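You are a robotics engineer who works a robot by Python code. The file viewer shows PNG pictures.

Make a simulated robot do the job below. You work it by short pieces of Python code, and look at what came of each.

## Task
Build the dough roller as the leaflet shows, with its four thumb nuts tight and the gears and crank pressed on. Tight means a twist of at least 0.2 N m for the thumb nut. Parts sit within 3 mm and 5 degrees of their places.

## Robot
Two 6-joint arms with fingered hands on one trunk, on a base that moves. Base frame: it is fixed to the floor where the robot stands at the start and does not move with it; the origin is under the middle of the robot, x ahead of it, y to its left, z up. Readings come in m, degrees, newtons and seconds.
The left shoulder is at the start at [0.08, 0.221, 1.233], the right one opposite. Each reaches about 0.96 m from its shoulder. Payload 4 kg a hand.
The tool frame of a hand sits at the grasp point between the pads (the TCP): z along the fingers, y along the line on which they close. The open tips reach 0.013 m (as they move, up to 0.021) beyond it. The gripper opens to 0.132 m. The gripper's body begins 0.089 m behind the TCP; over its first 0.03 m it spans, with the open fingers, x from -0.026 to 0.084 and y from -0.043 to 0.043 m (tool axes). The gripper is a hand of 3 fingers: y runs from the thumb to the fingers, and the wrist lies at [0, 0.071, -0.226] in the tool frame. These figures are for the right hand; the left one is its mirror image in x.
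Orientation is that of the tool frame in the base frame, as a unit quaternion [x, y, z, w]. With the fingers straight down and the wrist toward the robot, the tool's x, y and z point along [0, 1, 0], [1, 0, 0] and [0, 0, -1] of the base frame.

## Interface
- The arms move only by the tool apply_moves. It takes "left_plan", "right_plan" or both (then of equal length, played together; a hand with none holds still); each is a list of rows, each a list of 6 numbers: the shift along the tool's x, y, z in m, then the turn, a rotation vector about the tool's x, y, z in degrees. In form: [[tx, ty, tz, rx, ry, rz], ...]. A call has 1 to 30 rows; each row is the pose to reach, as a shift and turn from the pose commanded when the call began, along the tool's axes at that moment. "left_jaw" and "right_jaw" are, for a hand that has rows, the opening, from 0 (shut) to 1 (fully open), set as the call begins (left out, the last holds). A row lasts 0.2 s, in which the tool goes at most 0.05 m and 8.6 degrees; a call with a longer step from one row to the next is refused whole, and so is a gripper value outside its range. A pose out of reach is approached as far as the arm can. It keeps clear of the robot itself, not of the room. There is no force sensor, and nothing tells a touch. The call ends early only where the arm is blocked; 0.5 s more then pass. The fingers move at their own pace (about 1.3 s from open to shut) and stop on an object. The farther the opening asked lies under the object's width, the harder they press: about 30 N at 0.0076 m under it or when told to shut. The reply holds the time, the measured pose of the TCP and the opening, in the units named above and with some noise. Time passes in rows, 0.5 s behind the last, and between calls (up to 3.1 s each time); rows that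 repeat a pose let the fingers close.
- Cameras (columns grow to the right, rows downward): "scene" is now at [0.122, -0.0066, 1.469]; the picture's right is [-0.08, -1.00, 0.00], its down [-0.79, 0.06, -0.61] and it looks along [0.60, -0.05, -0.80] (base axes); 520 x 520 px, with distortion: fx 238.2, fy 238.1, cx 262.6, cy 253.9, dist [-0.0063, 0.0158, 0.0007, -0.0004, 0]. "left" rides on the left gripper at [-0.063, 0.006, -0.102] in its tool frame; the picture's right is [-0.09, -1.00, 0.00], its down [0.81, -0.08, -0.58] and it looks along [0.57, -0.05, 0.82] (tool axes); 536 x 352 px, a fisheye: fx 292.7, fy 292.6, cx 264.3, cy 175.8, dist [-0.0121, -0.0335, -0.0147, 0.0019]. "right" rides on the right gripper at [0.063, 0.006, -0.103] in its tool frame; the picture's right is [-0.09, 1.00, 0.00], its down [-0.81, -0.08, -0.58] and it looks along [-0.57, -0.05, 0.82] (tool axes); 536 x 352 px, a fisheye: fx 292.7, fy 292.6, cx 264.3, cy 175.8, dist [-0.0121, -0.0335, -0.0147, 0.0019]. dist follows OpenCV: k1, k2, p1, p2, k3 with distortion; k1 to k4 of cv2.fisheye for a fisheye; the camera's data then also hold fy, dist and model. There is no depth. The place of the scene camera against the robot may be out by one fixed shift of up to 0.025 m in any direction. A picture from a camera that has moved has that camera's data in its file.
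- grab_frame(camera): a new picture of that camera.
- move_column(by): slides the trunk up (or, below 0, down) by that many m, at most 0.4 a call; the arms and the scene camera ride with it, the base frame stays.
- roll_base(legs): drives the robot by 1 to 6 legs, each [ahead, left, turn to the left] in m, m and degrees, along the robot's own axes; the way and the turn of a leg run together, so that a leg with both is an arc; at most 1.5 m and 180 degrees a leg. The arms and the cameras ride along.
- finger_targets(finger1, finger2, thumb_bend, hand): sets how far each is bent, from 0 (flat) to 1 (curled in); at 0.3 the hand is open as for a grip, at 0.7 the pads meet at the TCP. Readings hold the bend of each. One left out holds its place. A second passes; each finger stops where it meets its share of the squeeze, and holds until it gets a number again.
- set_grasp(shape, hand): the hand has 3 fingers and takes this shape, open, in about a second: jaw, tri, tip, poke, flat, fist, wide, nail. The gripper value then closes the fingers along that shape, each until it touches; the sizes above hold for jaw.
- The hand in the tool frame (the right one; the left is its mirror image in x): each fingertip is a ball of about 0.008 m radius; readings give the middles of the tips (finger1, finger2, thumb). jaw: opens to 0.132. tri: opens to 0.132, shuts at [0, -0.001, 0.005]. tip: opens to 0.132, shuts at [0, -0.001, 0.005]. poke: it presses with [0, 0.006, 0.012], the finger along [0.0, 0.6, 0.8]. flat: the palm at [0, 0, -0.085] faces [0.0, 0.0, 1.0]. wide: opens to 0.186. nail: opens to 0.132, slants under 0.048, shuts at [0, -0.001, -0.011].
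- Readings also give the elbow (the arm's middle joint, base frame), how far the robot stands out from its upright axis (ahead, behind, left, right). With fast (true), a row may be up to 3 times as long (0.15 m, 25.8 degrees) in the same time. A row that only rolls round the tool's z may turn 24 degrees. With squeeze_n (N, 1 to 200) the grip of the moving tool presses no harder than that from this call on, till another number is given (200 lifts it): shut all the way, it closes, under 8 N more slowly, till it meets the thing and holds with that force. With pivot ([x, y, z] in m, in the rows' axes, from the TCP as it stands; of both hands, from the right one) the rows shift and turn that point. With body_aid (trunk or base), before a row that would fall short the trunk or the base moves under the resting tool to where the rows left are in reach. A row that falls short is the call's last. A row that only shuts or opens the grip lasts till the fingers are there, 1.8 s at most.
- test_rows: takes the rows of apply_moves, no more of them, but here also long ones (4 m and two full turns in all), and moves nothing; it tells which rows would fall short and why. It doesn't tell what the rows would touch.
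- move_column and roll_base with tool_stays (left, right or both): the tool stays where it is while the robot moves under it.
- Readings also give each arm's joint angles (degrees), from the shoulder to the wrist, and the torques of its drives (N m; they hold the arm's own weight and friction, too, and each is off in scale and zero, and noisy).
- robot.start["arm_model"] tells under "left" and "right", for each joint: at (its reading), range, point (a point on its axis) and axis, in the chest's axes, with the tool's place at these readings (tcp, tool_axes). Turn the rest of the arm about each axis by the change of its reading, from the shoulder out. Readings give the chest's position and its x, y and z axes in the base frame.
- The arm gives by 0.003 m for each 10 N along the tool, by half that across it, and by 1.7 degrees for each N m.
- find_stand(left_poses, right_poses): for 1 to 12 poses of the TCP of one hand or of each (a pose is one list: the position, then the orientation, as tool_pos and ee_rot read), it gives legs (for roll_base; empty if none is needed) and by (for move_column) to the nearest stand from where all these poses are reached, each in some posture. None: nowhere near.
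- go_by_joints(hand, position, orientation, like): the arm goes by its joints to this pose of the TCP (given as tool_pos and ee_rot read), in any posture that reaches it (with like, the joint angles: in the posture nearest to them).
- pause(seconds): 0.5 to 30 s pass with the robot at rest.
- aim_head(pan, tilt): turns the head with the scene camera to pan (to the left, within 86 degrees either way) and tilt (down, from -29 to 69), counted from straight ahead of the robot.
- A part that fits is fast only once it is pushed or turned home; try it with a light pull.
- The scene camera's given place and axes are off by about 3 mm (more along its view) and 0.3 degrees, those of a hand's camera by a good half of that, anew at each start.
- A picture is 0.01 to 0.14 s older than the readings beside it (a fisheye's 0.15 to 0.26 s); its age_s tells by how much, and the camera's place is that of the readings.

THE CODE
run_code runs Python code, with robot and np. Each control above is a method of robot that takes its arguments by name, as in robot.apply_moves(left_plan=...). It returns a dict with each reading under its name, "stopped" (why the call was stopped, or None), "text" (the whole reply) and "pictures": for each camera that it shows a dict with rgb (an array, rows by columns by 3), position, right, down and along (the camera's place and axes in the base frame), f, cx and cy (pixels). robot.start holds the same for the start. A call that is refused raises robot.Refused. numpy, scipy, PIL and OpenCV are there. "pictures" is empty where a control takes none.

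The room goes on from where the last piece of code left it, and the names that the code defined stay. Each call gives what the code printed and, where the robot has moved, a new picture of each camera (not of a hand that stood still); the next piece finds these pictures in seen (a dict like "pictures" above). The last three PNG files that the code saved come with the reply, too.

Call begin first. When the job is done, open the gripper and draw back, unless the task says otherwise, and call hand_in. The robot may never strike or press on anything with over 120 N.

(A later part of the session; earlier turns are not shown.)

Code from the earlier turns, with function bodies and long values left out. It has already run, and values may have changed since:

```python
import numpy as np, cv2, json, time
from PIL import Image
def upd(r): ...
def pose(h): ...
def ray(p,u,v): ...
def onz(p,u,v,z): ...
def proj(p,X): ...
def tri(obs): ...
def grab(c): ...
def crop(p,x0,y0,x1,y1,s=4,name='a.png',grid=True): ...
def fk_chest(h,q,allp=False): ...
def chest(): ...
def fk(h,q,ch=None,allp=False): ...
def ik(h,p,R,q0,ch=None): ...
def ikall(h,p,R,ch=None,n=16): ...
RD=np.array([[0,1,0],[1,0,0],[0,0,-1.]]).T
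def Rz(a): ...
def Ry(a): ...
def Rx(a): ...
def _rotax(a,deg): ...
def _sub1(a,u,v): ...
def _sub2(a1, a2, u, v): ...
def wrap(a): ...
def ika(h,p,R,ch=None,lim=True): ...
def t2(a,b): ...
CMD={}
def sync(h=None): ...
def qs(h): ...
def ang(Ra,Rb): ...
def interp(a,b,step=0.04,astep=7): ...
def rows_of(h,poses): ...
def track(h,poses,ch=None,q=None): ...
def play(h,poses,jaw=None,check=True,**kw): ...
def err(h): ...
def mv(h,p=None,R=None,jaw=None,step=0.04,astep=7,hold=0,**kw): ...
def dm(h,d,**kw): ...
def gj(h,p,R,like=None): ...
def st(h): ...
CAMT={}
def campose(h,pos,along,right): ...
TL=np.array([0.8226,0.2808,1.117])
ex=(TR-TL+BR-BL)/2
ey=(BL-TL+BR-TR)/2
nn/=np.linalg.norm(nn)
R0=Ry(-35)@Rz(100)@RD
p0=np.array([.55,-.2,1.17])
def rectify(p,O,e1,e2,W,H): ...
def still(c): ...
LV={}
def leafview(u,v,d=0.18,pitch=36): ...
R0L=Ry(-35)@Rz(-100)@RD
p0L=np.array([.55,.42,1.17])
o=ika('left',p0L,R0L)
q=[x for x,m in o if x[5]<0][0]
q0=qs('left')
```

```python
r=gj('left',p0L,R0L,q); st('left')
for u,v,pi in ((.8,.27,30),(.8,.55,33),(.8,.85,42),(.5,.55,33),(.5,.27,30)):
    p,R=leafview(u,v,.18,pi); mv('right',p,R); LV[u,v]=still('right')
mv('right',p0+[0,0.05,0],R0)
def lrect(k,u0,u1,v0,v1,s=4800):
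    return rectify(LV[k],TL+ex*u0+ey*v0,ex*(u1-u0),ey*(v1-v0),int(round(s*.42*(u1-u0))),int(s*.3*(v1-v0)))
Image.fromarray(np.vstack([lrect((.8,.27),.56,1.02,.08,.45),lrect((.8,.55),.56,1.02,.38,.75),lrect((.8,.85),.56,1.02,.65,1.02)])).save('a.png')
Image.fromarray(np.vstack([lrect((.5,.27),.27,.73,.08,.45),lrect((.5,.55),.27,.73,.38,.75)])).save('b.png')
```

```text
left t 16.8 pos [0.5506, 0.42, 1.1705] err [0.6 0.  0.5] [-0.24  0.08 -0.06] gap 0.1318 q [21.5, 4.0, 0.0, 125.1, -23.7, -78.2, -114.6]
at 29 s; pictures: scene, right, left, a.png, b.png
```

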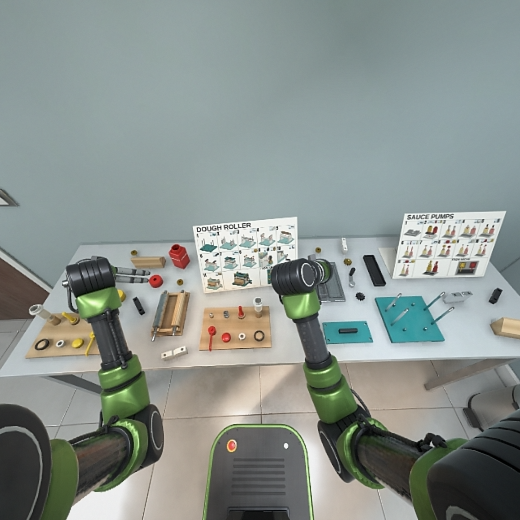

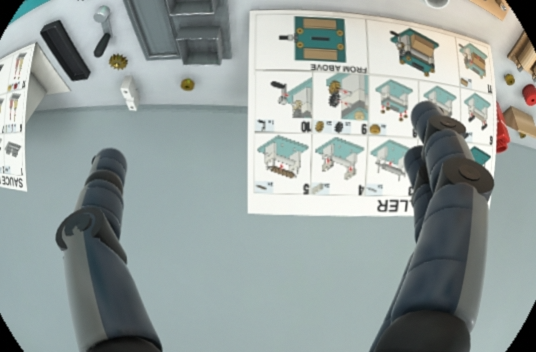

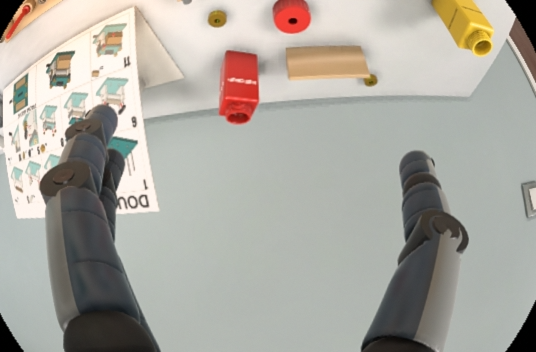

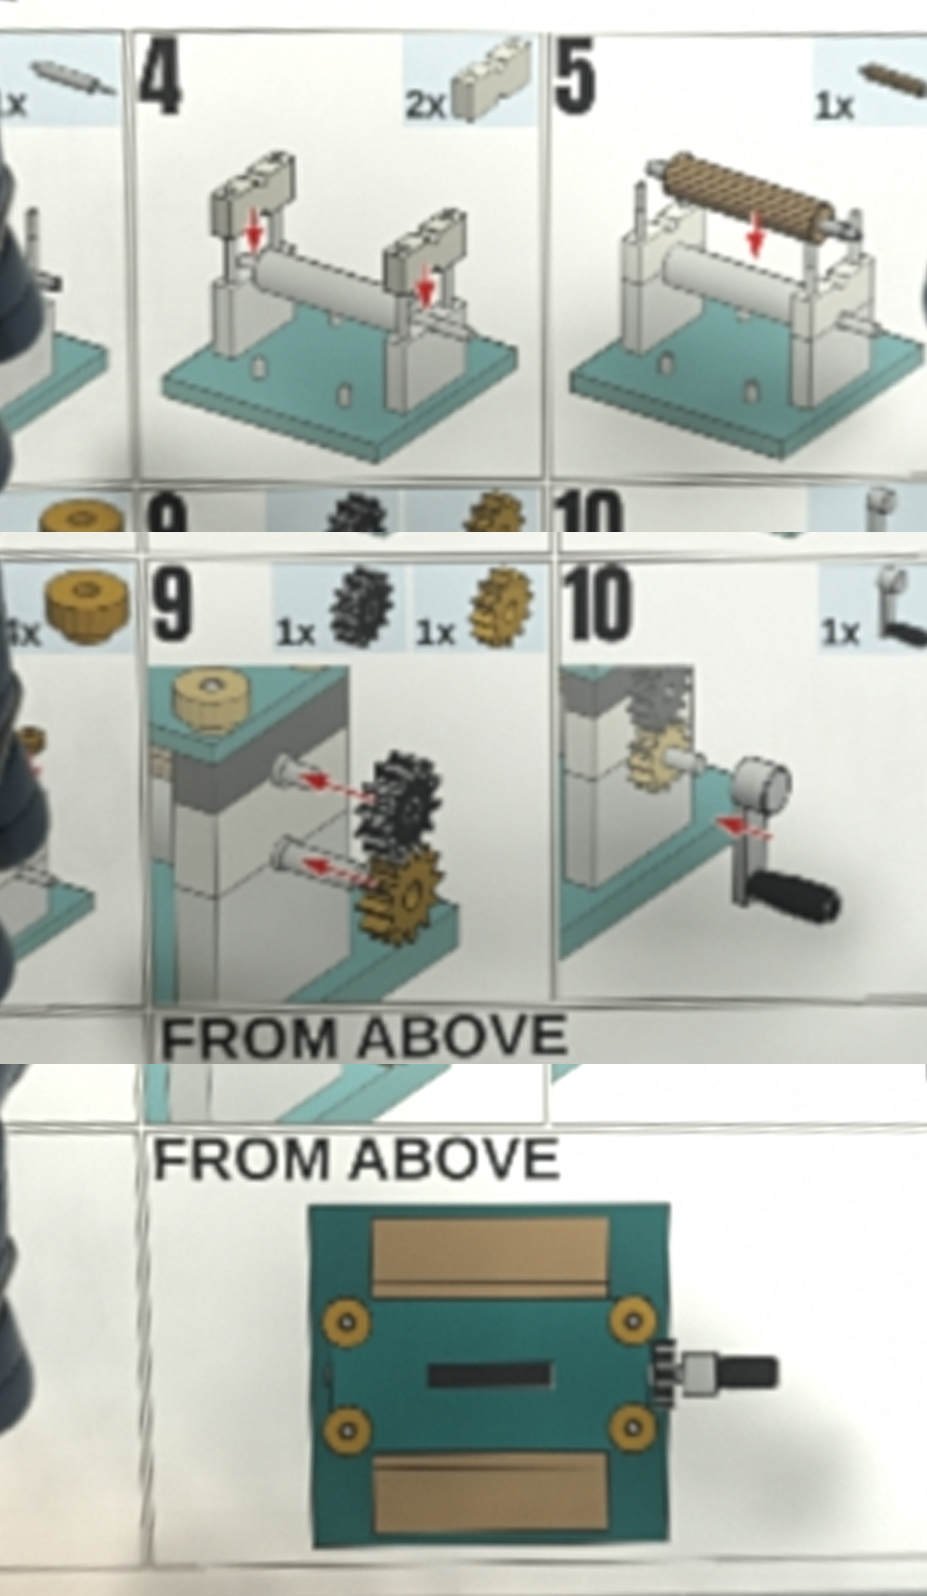

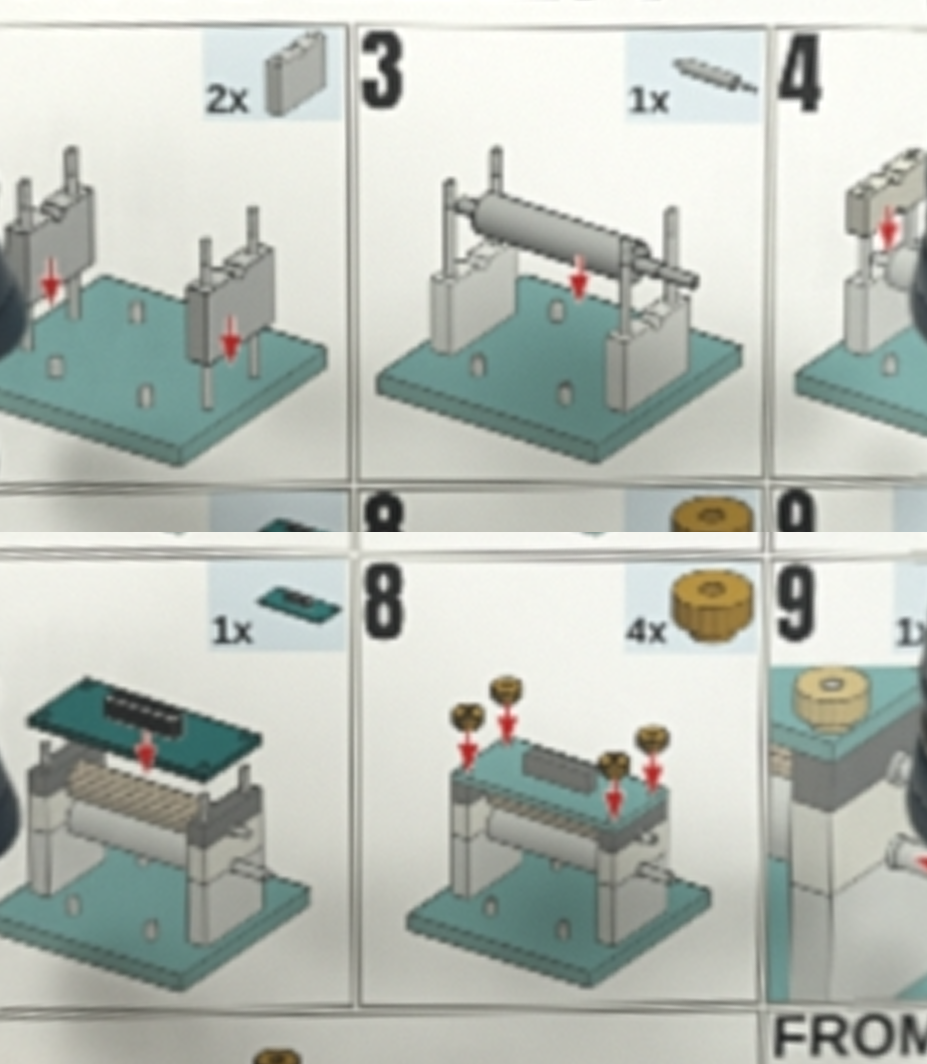

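```python
def leafviewL(u,v,d=0.18,pitch=36):
    a=np.array([np.cos(np.radians(pitch)),0.1*np.cos(np.radians(pitch)),-np.sin(np.radians(pitch))]); a/=np.linalg.norm(a)
    return campose('left',TL+ex*u+ey*v-a*d,a,-ex)
for u,v,pi in ((.2,.27,30),(.2,.55,33),(.15,.83,42),(.38,.83,42)):
    p,R=leafviewL(u,v,.18,pi); mv('left',p,R); LV[u,v]=still('left')
dm('left',[0,0,.06]); mv('left',p0L,R0L)
Image.fromarray(np.vstack([lrect((.2,.27),-.02,.44,.08,.45),lrect((.2,.55),-.02,.44,.38,.75),lrect((.15,.83),-.02,.44,.65,1.02)])).save('a.png')
Image.fromarray(lrect((.38,.83),.2,.62,.65,1.02,7000)).save('b.png')
```

```text
at 41 s; pictures: scene, a.png, b.png
```

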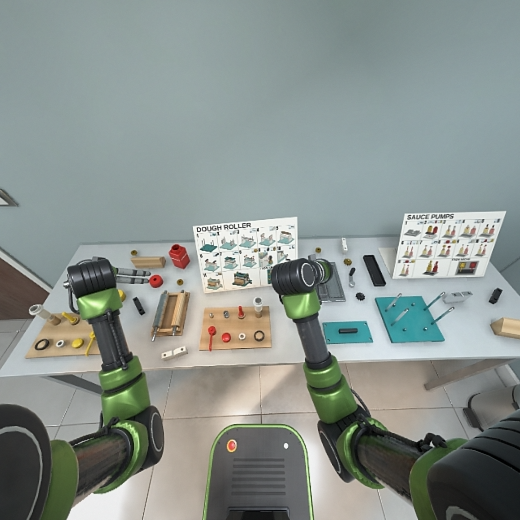

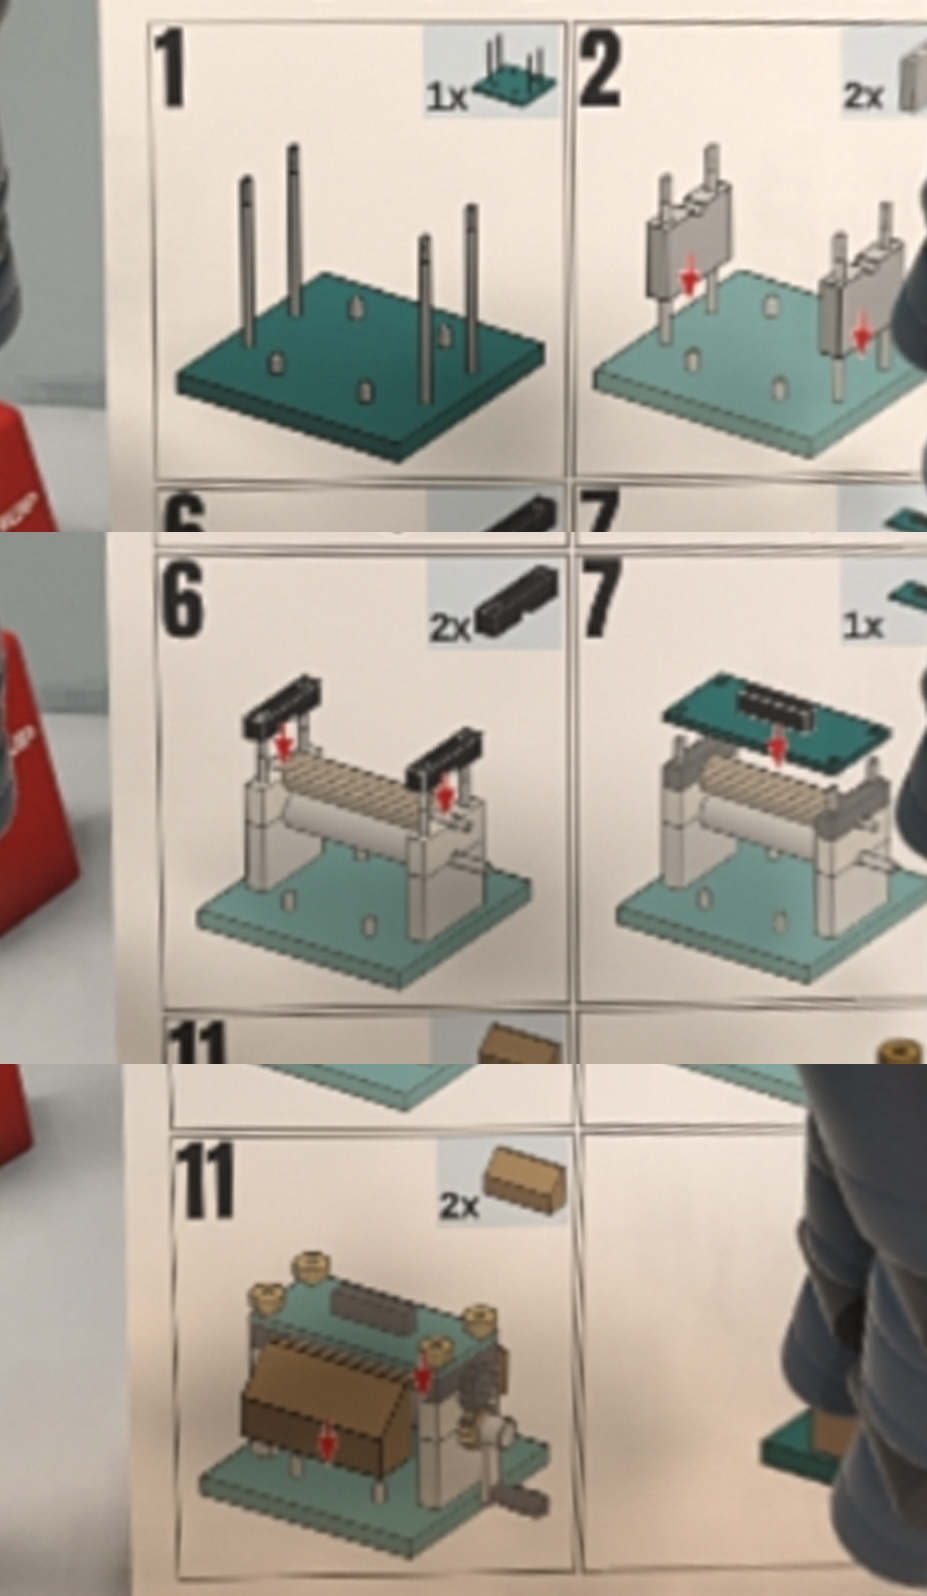

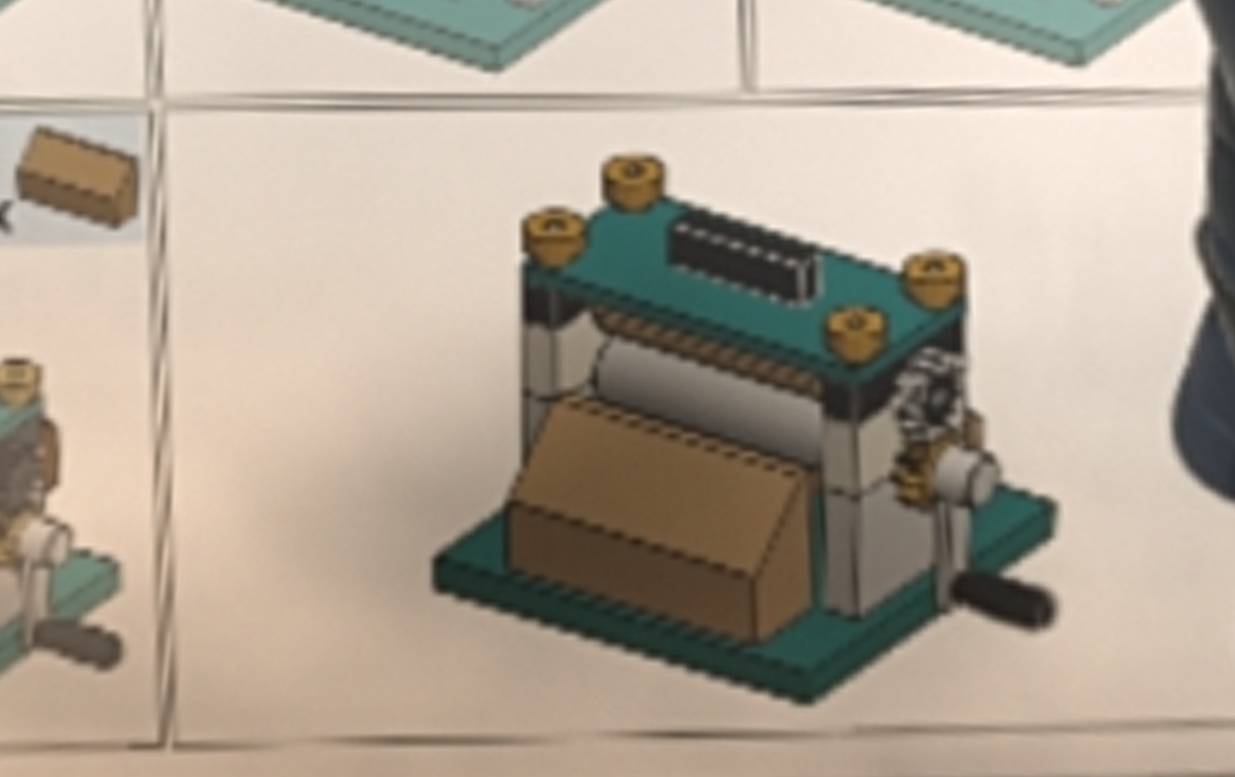

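```python
ZT=0.862
def topview(p,x0,x1,y0,y1,z=None,s=2000,grid=True,name=None):
    from PIL import ImageDraw
    z=ZT if z is None else z
    W=int(round((y1-y0)*s));H=int(round((x1-x0)*s))
    im=rectify(p,np.array([x1,y1,z]),np.array([0,y0-y1,0]),np.array([x0-x1,0,0]),W,H)
    I=Image.fromarray(im)
    if grid:
        D=ImageDraw.Draw(I); g=0.1 if s<1500 else (0.05 if s<3500 else 0.01)
        for y in np.arange(np.ceil(y0/g)*g,y1,g): X=(y1-y)*s; D.line([(X,0),(X,7)],fill=(255,0,0)); D.text((X-12,8),'%.2f'%y,fill=(255,0,0))
        for x in np.arange(np.ceil(x0/g)*g,x1,g): Y=(x1-x)*s; D.line([(0,Y),(7,Y)],fill=(255,0,0)); D.text((9,Y-5),'%.2f'%x,fill=(255,0,0))
    if name: I.save(name)
    return I
RV=Rz(90)@RD; RVL=Rz(-90)@RD
V={}
def lookat(h,X,d,pitch=70,yaw=0):
    a=Rz(yaw)@np.array([np.cos(np.radians(pitch)),0,-np.sin(np.radians(pitch))])
    return campose(h,np.array(X)-a*d,a,Rz(yaw)@np.array([0,1,0]))
for X in ([.8,-.35,ZT],[.55,-.35,ZT],[.55,-.6,ZT],[.6,-.8,ZT]):
  for pi in (50,55,60,70):
    p,R=lookat('right',X,.3,pi); print(X,pi,p,[(np.round(q).tolist(),round(m)) for q,m in ika('right',p,R)][:1])
topview(seen['scene'],.3,1.0,-1.1,1.0,s=900,name='a.png')
```

```text
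[0.8, -0.35, 0.862] 50 [ 0.6789 -0.3506  0.9961] [([6.0, 32.0, 0.0, 61.0, -39.0, -82.0, -98.0], 33)]
[0.8, -0.35, 0.862] 55 [ 0.6911 -0.3506  1.0061] [([6.0, 39.0, 0.0, 52.0, -39.0, -83.0, -99.0], 32)]
[0.8, -0.35, 0.862] 60 [ 0.704  -0.3506  1.0151] [([5.0, 48.0, 0.0, 37.0, -40.0, -83.0, -98.0], 32)]
[0.8, -0.35, 0.862] 70 [ 0.7321 -0.3506  1.0294] []
[0.55, -0.35, 0.862] 50 [ 0.4289 -0.3506  0.9961] [([11.0, -7.0, 0.0, 114.0, -37.0, -89.0, -110.0], 26)]
[0.55, -0.35, 0.862] 55 [ 0.4411 -0.3506  1.0061] [([10.0, -2.0, 0.0, 111.0, -39.0, -95.0, -113.0], 20)]
[0.55, -0.35, 0.862] 60 [ 0.454  -0.3506  1.0151] [([9.0, 3.0, 0.0, 107.0, -40.0, -100.0, -117.0], 15)]
[0.55, -0.35, 0.862] 70 [ 0.4821 -0.3506  1.0294] [([8.0, 13.0, 0.0, 95.0, -43.0, -107.0, -122.0], 8)]
[0.55, -0.6, 0.862] 50 [ 0.4289 -0.6006  0.9961] [([44.0, 11.0, 0.0, 94.0, -23.0, -71.0, -136.0], 36)]
[0.55, -0.6, 0.862] 55 [ 0.4411 -0.6006  1.0061] [([41.0, 14.0, 0.0, 90.0, -27.0, -75.0, -137.0], 35)]
[0.55, -0.6, 0.862] 60 [ 0.454  -0.6006  1.0151] [([39.0, 18.0, 0.0, 86.0, -31.0, -79.0, -137.0], 35)]
[0.55, -0.6, 0.862] 70 [ 0.4821 -0.6006  1.0294] [([34.0, 27.0, 0.0, 74.0, -38.0, -85.0, -137.0], 30)]
[0.6, -0.8, 0.862] 50 [ 0.4789 -0.8006  0.9961] [([54.0, 46.0, 0.0, 36.0, -22.0, -47.0, -137.0], 34)]
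[0.6, -0.8, 0.862] 55 [ 0.4911 -0.8006  1.0061] [([52.0, 54.0, 0.0, 23.0, -29.0, -46.0, -132.0], 21)]
[0.6, -0.8, 0.862] 60 [ 0.504  -0.8006  1.0151] []
[0.6, -0.8, 0.862] 70 [ 0.5321 -0.8006  1.0294] []
at 41 s; pictures: a.png
```

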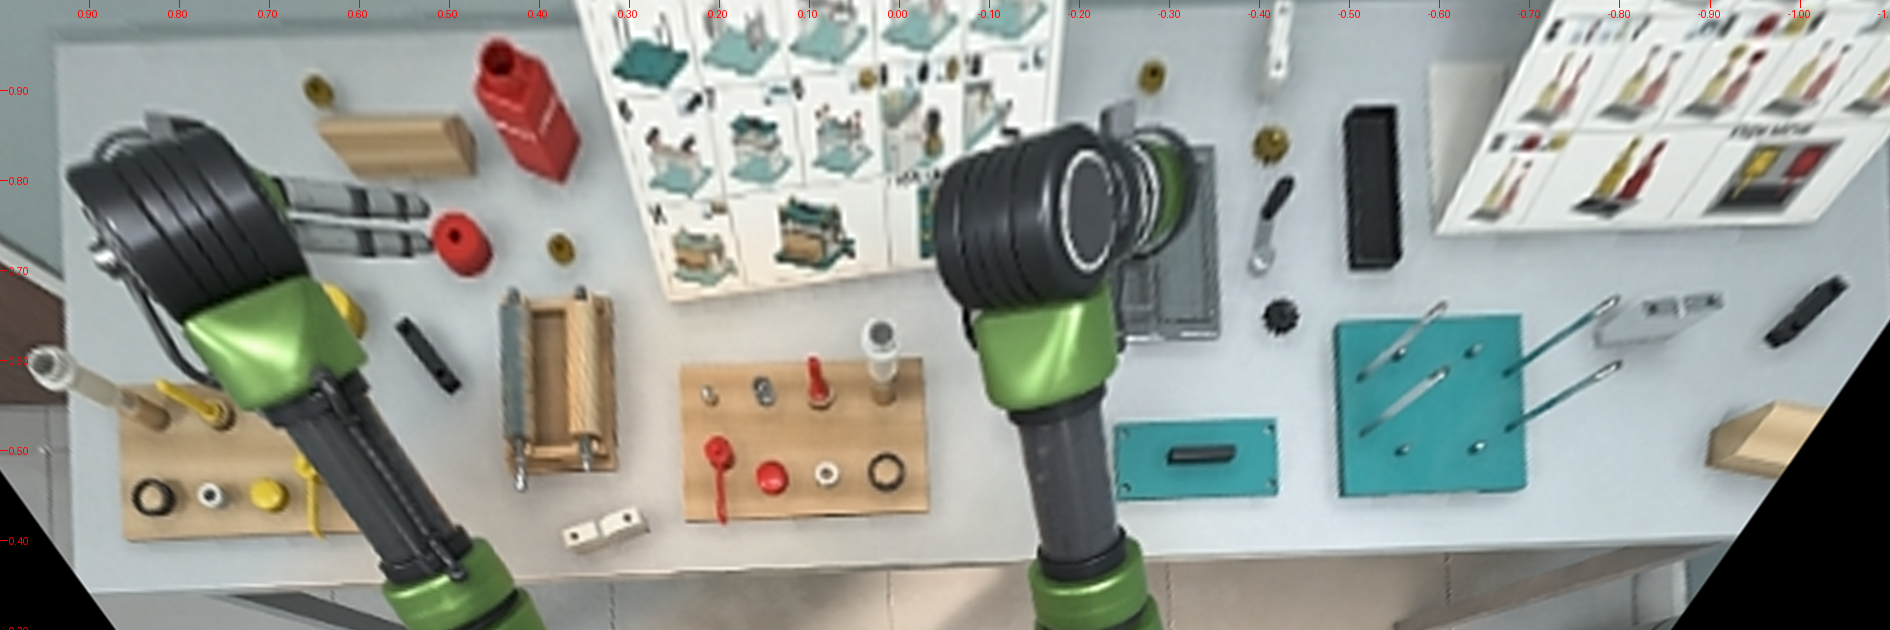

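```python
def shot(c,n=3,wait=0.5):
    if wait: upd(robot.pause(seconds=wait))
    ps=[grab(c) for i in range(n)]
    p=dict(ps[-1]); p['rgb']=np.round(np.mean([x['rgb'].astype(float) for x in ps],0)).astype(np.uint8)
    M=np.mean([np.stack([x['right'],x['down'],x['along']],1) for x in ps],0); U,_,Vt=np.linalg.svd(M); M=U@Vt
    p['position']=np.mean([x['position'] for x in ps],0); p['right'],p['down'],p['along']=M.T
    p['sd']=np.std([x['position'] for x in ps],0); p['cam']=c
    p['raw']=(p['position'].copy(),M.copy())
    if c in CMD: p['cmd']=CMD[c]
    return p
def up(p,s=2,flip=True):
    im=p['rgb'][::-1,::-1] if flip else p['rgb']
    return np.array(Image.fromarray(im).resize((int(im.shape[1]*s),int(im.shape[0]*s)),Image.BICUBIC))
t0=time.time()
for n,X,d,pi in (('a',[.8,-.38,ZT],.28,60),('b',[.52,-.25,ZT],.3,65),('c',[.55,-.6,ZT+.05],.3,65)):
    p,R=lookat('right',X,d,pi); mv('right',p,R); V[n]=shot('right'); print(V[n]['sd']); Image.fromarray(up(V[n],3)).save(n+'.png')
print(time.time()-t0); st('right')
```

```text
Traceback (most recent call last):
  File "code14", line 17, in <module>
    p,R=lookat('right',X,d,pi); mv('right',p,R); V[n]=shot('right'); print(V[n]['sd']); Image.fromarray(up(V[n],3)).save(n+'.png')
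                                ~~^^^^^^^^^^^^^
  File "code7", line 43, in mv
    return play(h,interp(CMD[h],(p,R),step,astep)+[(p,R)]*hold,jaw,**kw)
  File "code7", line 27, in play
    if q is None: raise Exception('not reachable at row %d of %d'%(m,len(poses)))
                  ^^^^^^^^^^^^^^^^^^^^^^^^^^^^^^^^^^^^^^^^^^^^^^^^^^^^^^^^^^^^^^^
Exception: not reachable at row 8 of 9
at 41 s; pictures: none, as the robot has not moved
```

```python
def col(by,**kw):
    c0=chest()[0]; r=upd(robot.move_column(by=float(by),**kw)); 
    for h in CMD:
        if kw.get('tool_stays') in (h,'both'): continue
        CMD[h]=(CMD[h][0]+[0,0,by],CMD[h][1])
    return r
col(-.05); st('right'); st('left')
t0=time.time()
for n,X,d,pi in (('a',[.8,-.38,ZT],.27,56),('b',[.52,-.25,ZT],.28,58),('c',[.55,-.6,ZT+.05],.3,60)):
    p,R=lookat('right',X,d,pi); print(p)
    if n=='c': dm('right',[0,-.1,.04])
    mv('right',p,R); V[n]=shot('right'); print(V[n]['sd']); Image.fromarray(up(V[n],3)).save(n+'.png')
print(time.time()-t0); st('right')
```

```text
right t 42.2 pos [0.5513, -0.1523, 1.1208] err [ 1.3 -2.3  0.8] [-0.24  0.15  0.03] gap 0.1321 q [-22.8, 4.5, 0.0, 124.6, 126.7, 99.5, 91.7]
left t 42.2 pos [0.5495, 0.4193, 1.1189] err [-0.5 -0.7 -1.1] [ 0.12  0.05 -0.07] gap 0.1318 q [21.4, 3.6, 0.0, 125.1, -24.0, -77.5, -114.4]
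[ 0.7104 -0.3806  0.9831]
[0. 0. 0.]
[ 0.4293 -0.2506  0.9947]
[0. 0. 0.]
[ 0.454  -0.6006  1.0651]
[0. 0. 0.]
20.427842617034912
right t 52.1 pos [0.4546, -0.6041, 1.0661] err [ 0.6 -3.5  1. ] [0.18 0.03 0.11] gap 0.1321 q [39.1, 22.8, 0.0, 97.4, 150.0, 92.4, 34.9]
at 52 s; pictures: scene, right, left, a.png, b.png, c.png
```

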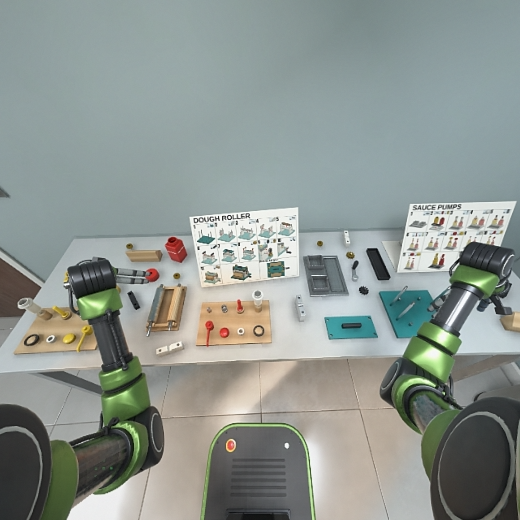

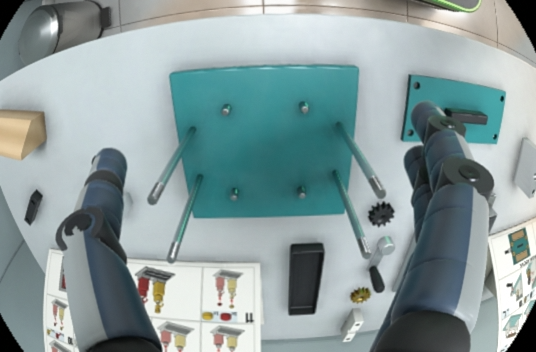

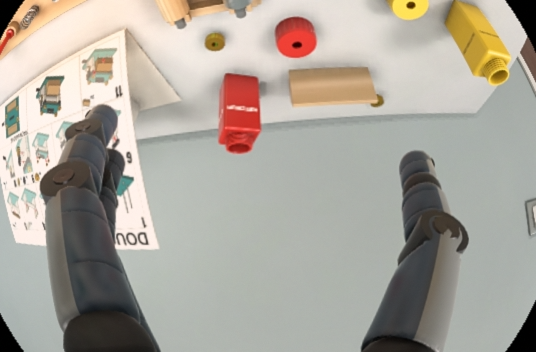

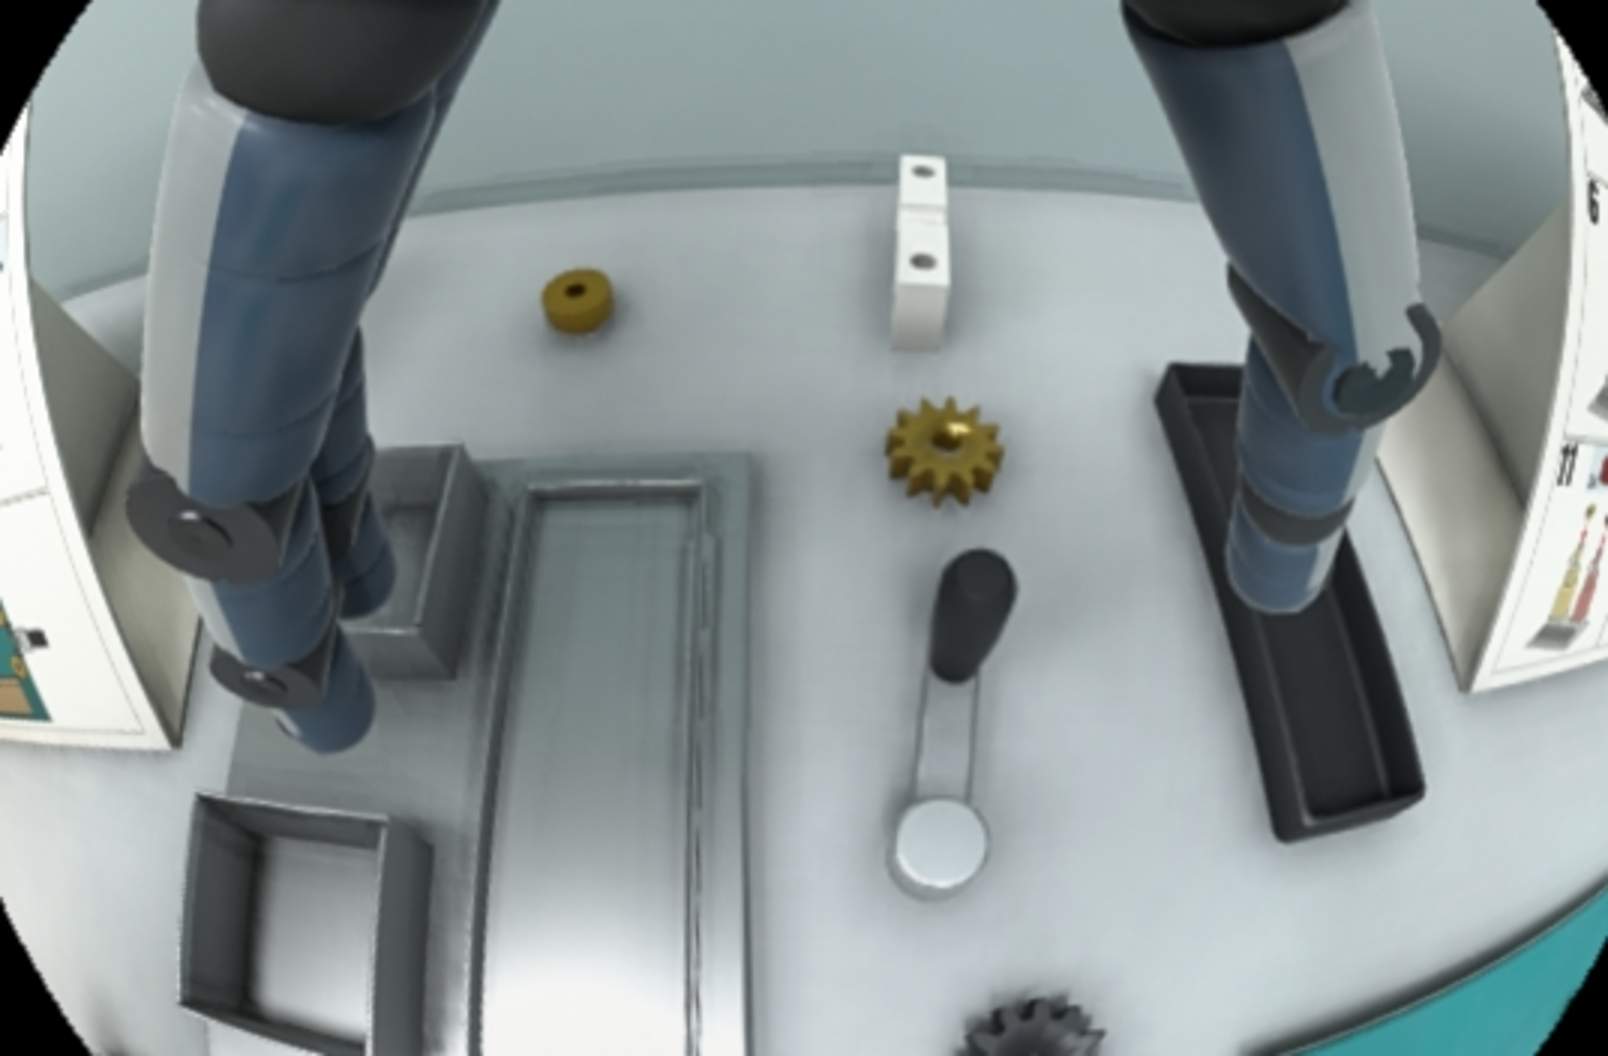

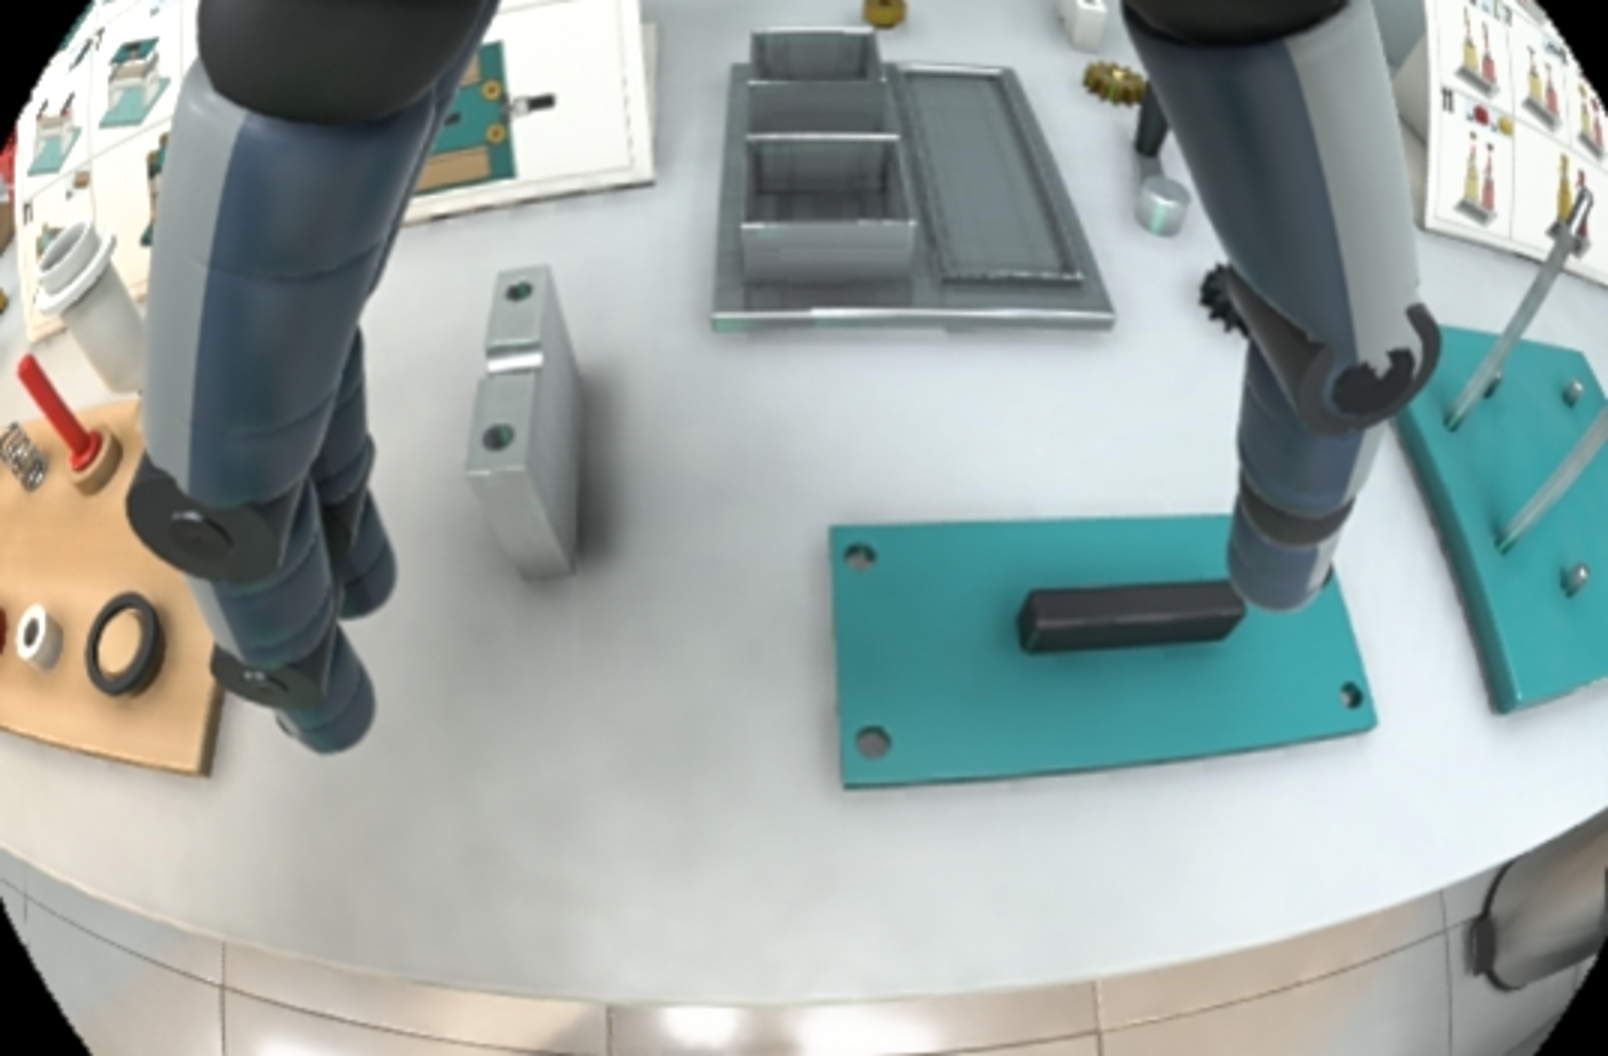

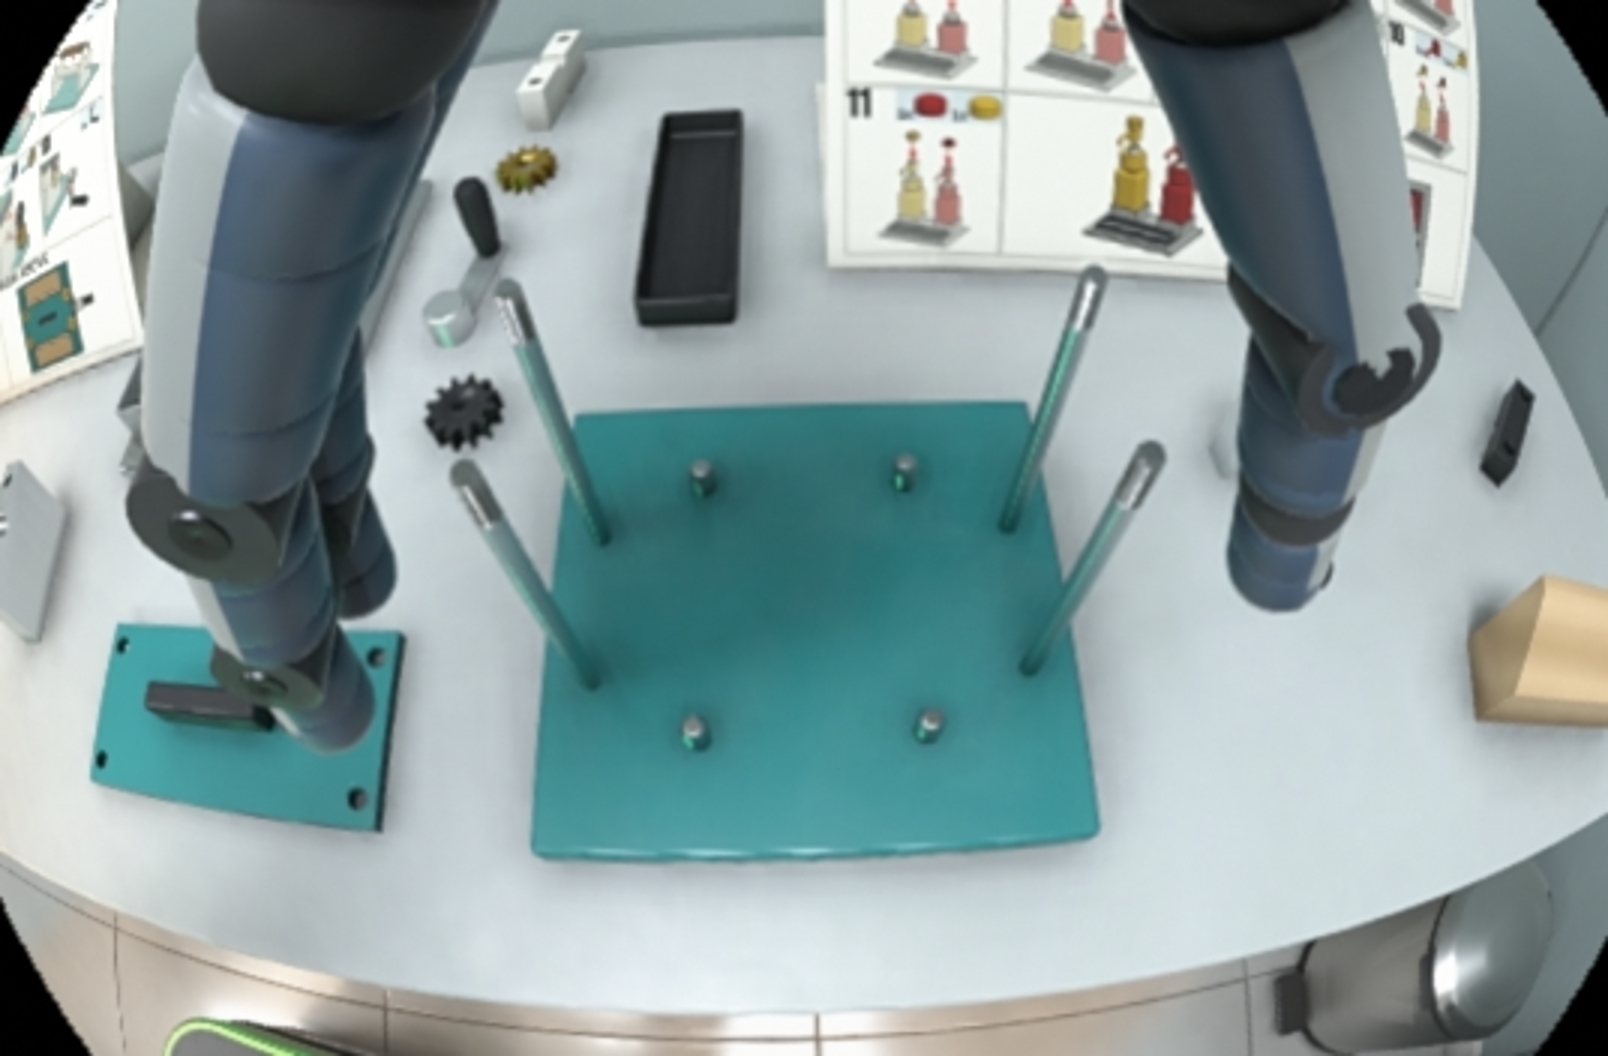

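```python
for i in range(5):
    r=upd(robot.pause(seconds=0.5)); g=robot.grab_frame(camera='right'); c=g['pictures']['right']
    M=np.stack([c['right'],c['down'],c['along']],1); R=M@CAMT['right'][1].T; pt=c['position']-R@CAMT['right'][0]
    print(r['right_tool_pos'],r['right_ee_rot'],g.get('right_tool_pos'),c['position'],c['along'],pt,r['chest position'],r['robot x, y, heading'],c['age_s'])
print(g['text'])
```

```text
[0.4546, -0.6039, 1.0661] [-0.048, 0.998, 0.003, -0.044] None [ 0.4008 -0.6038  1.1735] [ 0.5018  0.0023 -0.865 ] [ 0.4551 -0.6041  1.0669] [0.0039, -0.0008, 1.4837] [0.0011, 0.0012, 0.2] 0.204
[0.4546, -0.6038, 1.0662] [-0.048, 0.998, 0.003, -0.044] None [ 0.4008 -0.6037  1.1735] [ 0.5018  0.0023 -0.865 ] [ 0.4551 -0.604   1.0669] [0.0039, -0.0008, 1.4837] [0.0011, 0.0012, 0.2] 0.18
[0.4546, -0.6039, 1.0662] [-0.048, 0.998, 0.003, -0.044] None [ 0.4008 -0.6038  1.1735] [ 0.5018  0.0023 -0.865 ] [ 0.4551 -0.6041  1.0669] [0.0039, -0.0008, 1.4837] [0.0011, 0.0012, 0.2] 0.189
[0.4546, -0.6039, 1.0662] [-0.048, 0.998, 0.003, -0.044] None [ 0.4008 -0.6038  1.1735] [ 0.5019  0.0023 -0.8649] [ 0.4551 -0.6041  1.0669] [0.0039, -0.0008, 1.4837] [0.0011, 0.0012, 0.2] 0.198
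[0.4546, -0.6039, 1.0662] [-0.048, 0.998, 0.003, -0.044] None [ 0.4008 -0.6038  1.1735] [ 0.5018  0.0023 -0.865 ] [ 0.4551 -0.6041  1.0669] [0.0039, -0.0008, 1.4837] [0.0011, 0.0012, 0.2] 0.207
taken
at 55 s; pictures: scene
```

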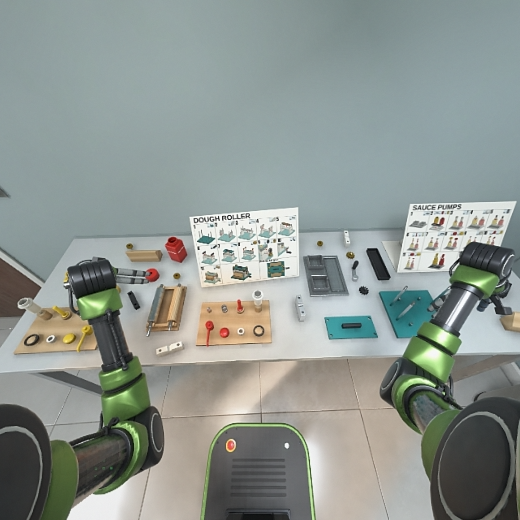

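```python
def shot(c,n=2,wait=0.6):
    r=upd(robot.pause(seconds=wait))
    ps=[grab(c) for i in range(n)]
    p=dict(ps[-1]); p['rgb']=np.round(np.mean([x['rgb'].astype(float) for x in ps],0)).astype(np.uint8)
    M=np.mean([np.stack([x['right'],x['down'],x['along']],1) for x in ps],0); U,_,Vt=np.linalg.svd(M); M=U@Vt
    p['position']=np.mean([x['position'] for x in ps],0); p['right'],p['down'],p['along']=M.T
    p['cam']=c; p['raw']=(p['position'].copy(),M.copy())
    if c in CMD: p['cmd']=CMD[c]; p['tool']=pose(c); p['q']=qs(c); p['tips']=np.array(r[c+'_fingertips'])
    return fixcam(p)
def fixcam(p): return p
def handpts(h,p,R):
    sx=1 if h=='right' else -1
    L=[[0,.085,.013],[0,-.085,.013],[.028,.085,-.03],[-.028,.085,-.03],[0,-.085,-.04],[sx*.09,.03,-.09],[sx*.09,-.03,-.09],[0,.07,-.226]]
    return p+np.array(L)@R.T
def calviews(h,N,seed,urange):
    rs=np.random.RandomState(seed); out=[]; cur=CMD[h]; q=qs(h)
    for it in range(3000):
        u=rs.uniform(*urange); v=rs.uniform(.3,.6); d=rs.uniform(.2,.3)
        a=Rz(rs.uniform(-30,30))@Ry(rs.uniform(-20,25))@nn
        roll=rs.uniform(-100,100)
        p,R=campose(h,TL+ex*u+ey*v-a*d,a,_rotax(a,roll)@(-ex))
        if ang(R,cur[1])<35 or ang(R,cur[1])>100: continue
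        path=interp(cur,(p,R)); ok=True
        for pp,RR in path:
            hp=handpts(h,pp,RR)
            if hp[:,2].min()<1.02 or (-(hp-TL)@nn).min()<.045: ok=False;break
        if not ok: continue
        qq,m=track(h,path,q=q)
        if qq is None or m<6: continue
        out.append((p,R)); cur=(p,R); q=qq
        if len(out)==N: break
    return out
sync('right')
dm('right',[0,0,.04])
p,R=leafview(.7,.4,.25,33); mv('right',p,R); st('right')
vs=calviews('right',12,1,(.55,.85)); print(len(vs))
CAL={'right':[shot('right')]}
for p,R in vs:
    mv('right',p,R); CAL['right'].append(shot('right')); print(*err('right'))
ims=[c['rgb'] for c in CAL['right'][:12]]
Image.fromarray(np.vstack([np.hstack(ims[i:i+3]) for i in range(0,12,3)])).save('a.png')
```

```text
right t 60.6 pos [0.6813, -0.0316, 1.0802] err [ 0.5  1.  -3.1] [-0.07  0.07  0.19] gap 0.1321 q [-26.7, 31.9, 0.0, 81.5, 132.2, 100.5, 98.4]
12
[ 1.   2.9 -4.1] [-0.12  0.19  0.04]
[ 1.9  0.4 -2.8] [-0.38 -0.1  -0.15]
[ 0.3  1.7 -2.6] [-0.17  0.2  -0.08]
[ 1.6  0.3 -1.1] [-0.21 -0.08 -0.38]
[ 1.3  1.  -1.4] [-0.08 -0.19 -0.11]
[ 1.9  2.1 -3.8] [-0.3  -0.04  0.04]
[ 1.3  1.  -1.7] [-0.19  0.14 -0.24]
[ 3.2  2.2 -3.1] [-0.4   0.06 -0.12]
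[ 1.4  1.2 -2.8] [-0.4   0.19 -0.06]
[ 0.5  0.9 -3.3] [-0.23  0.06 -0.23]
[ 2.9  1.7 -1.4] [-0.4  -0.04 -0.31]
[ 1.9 -0.1 -2.5] [-0.37  0.31  0.03]
at 96 s; pictures: scene, right, a.png
```

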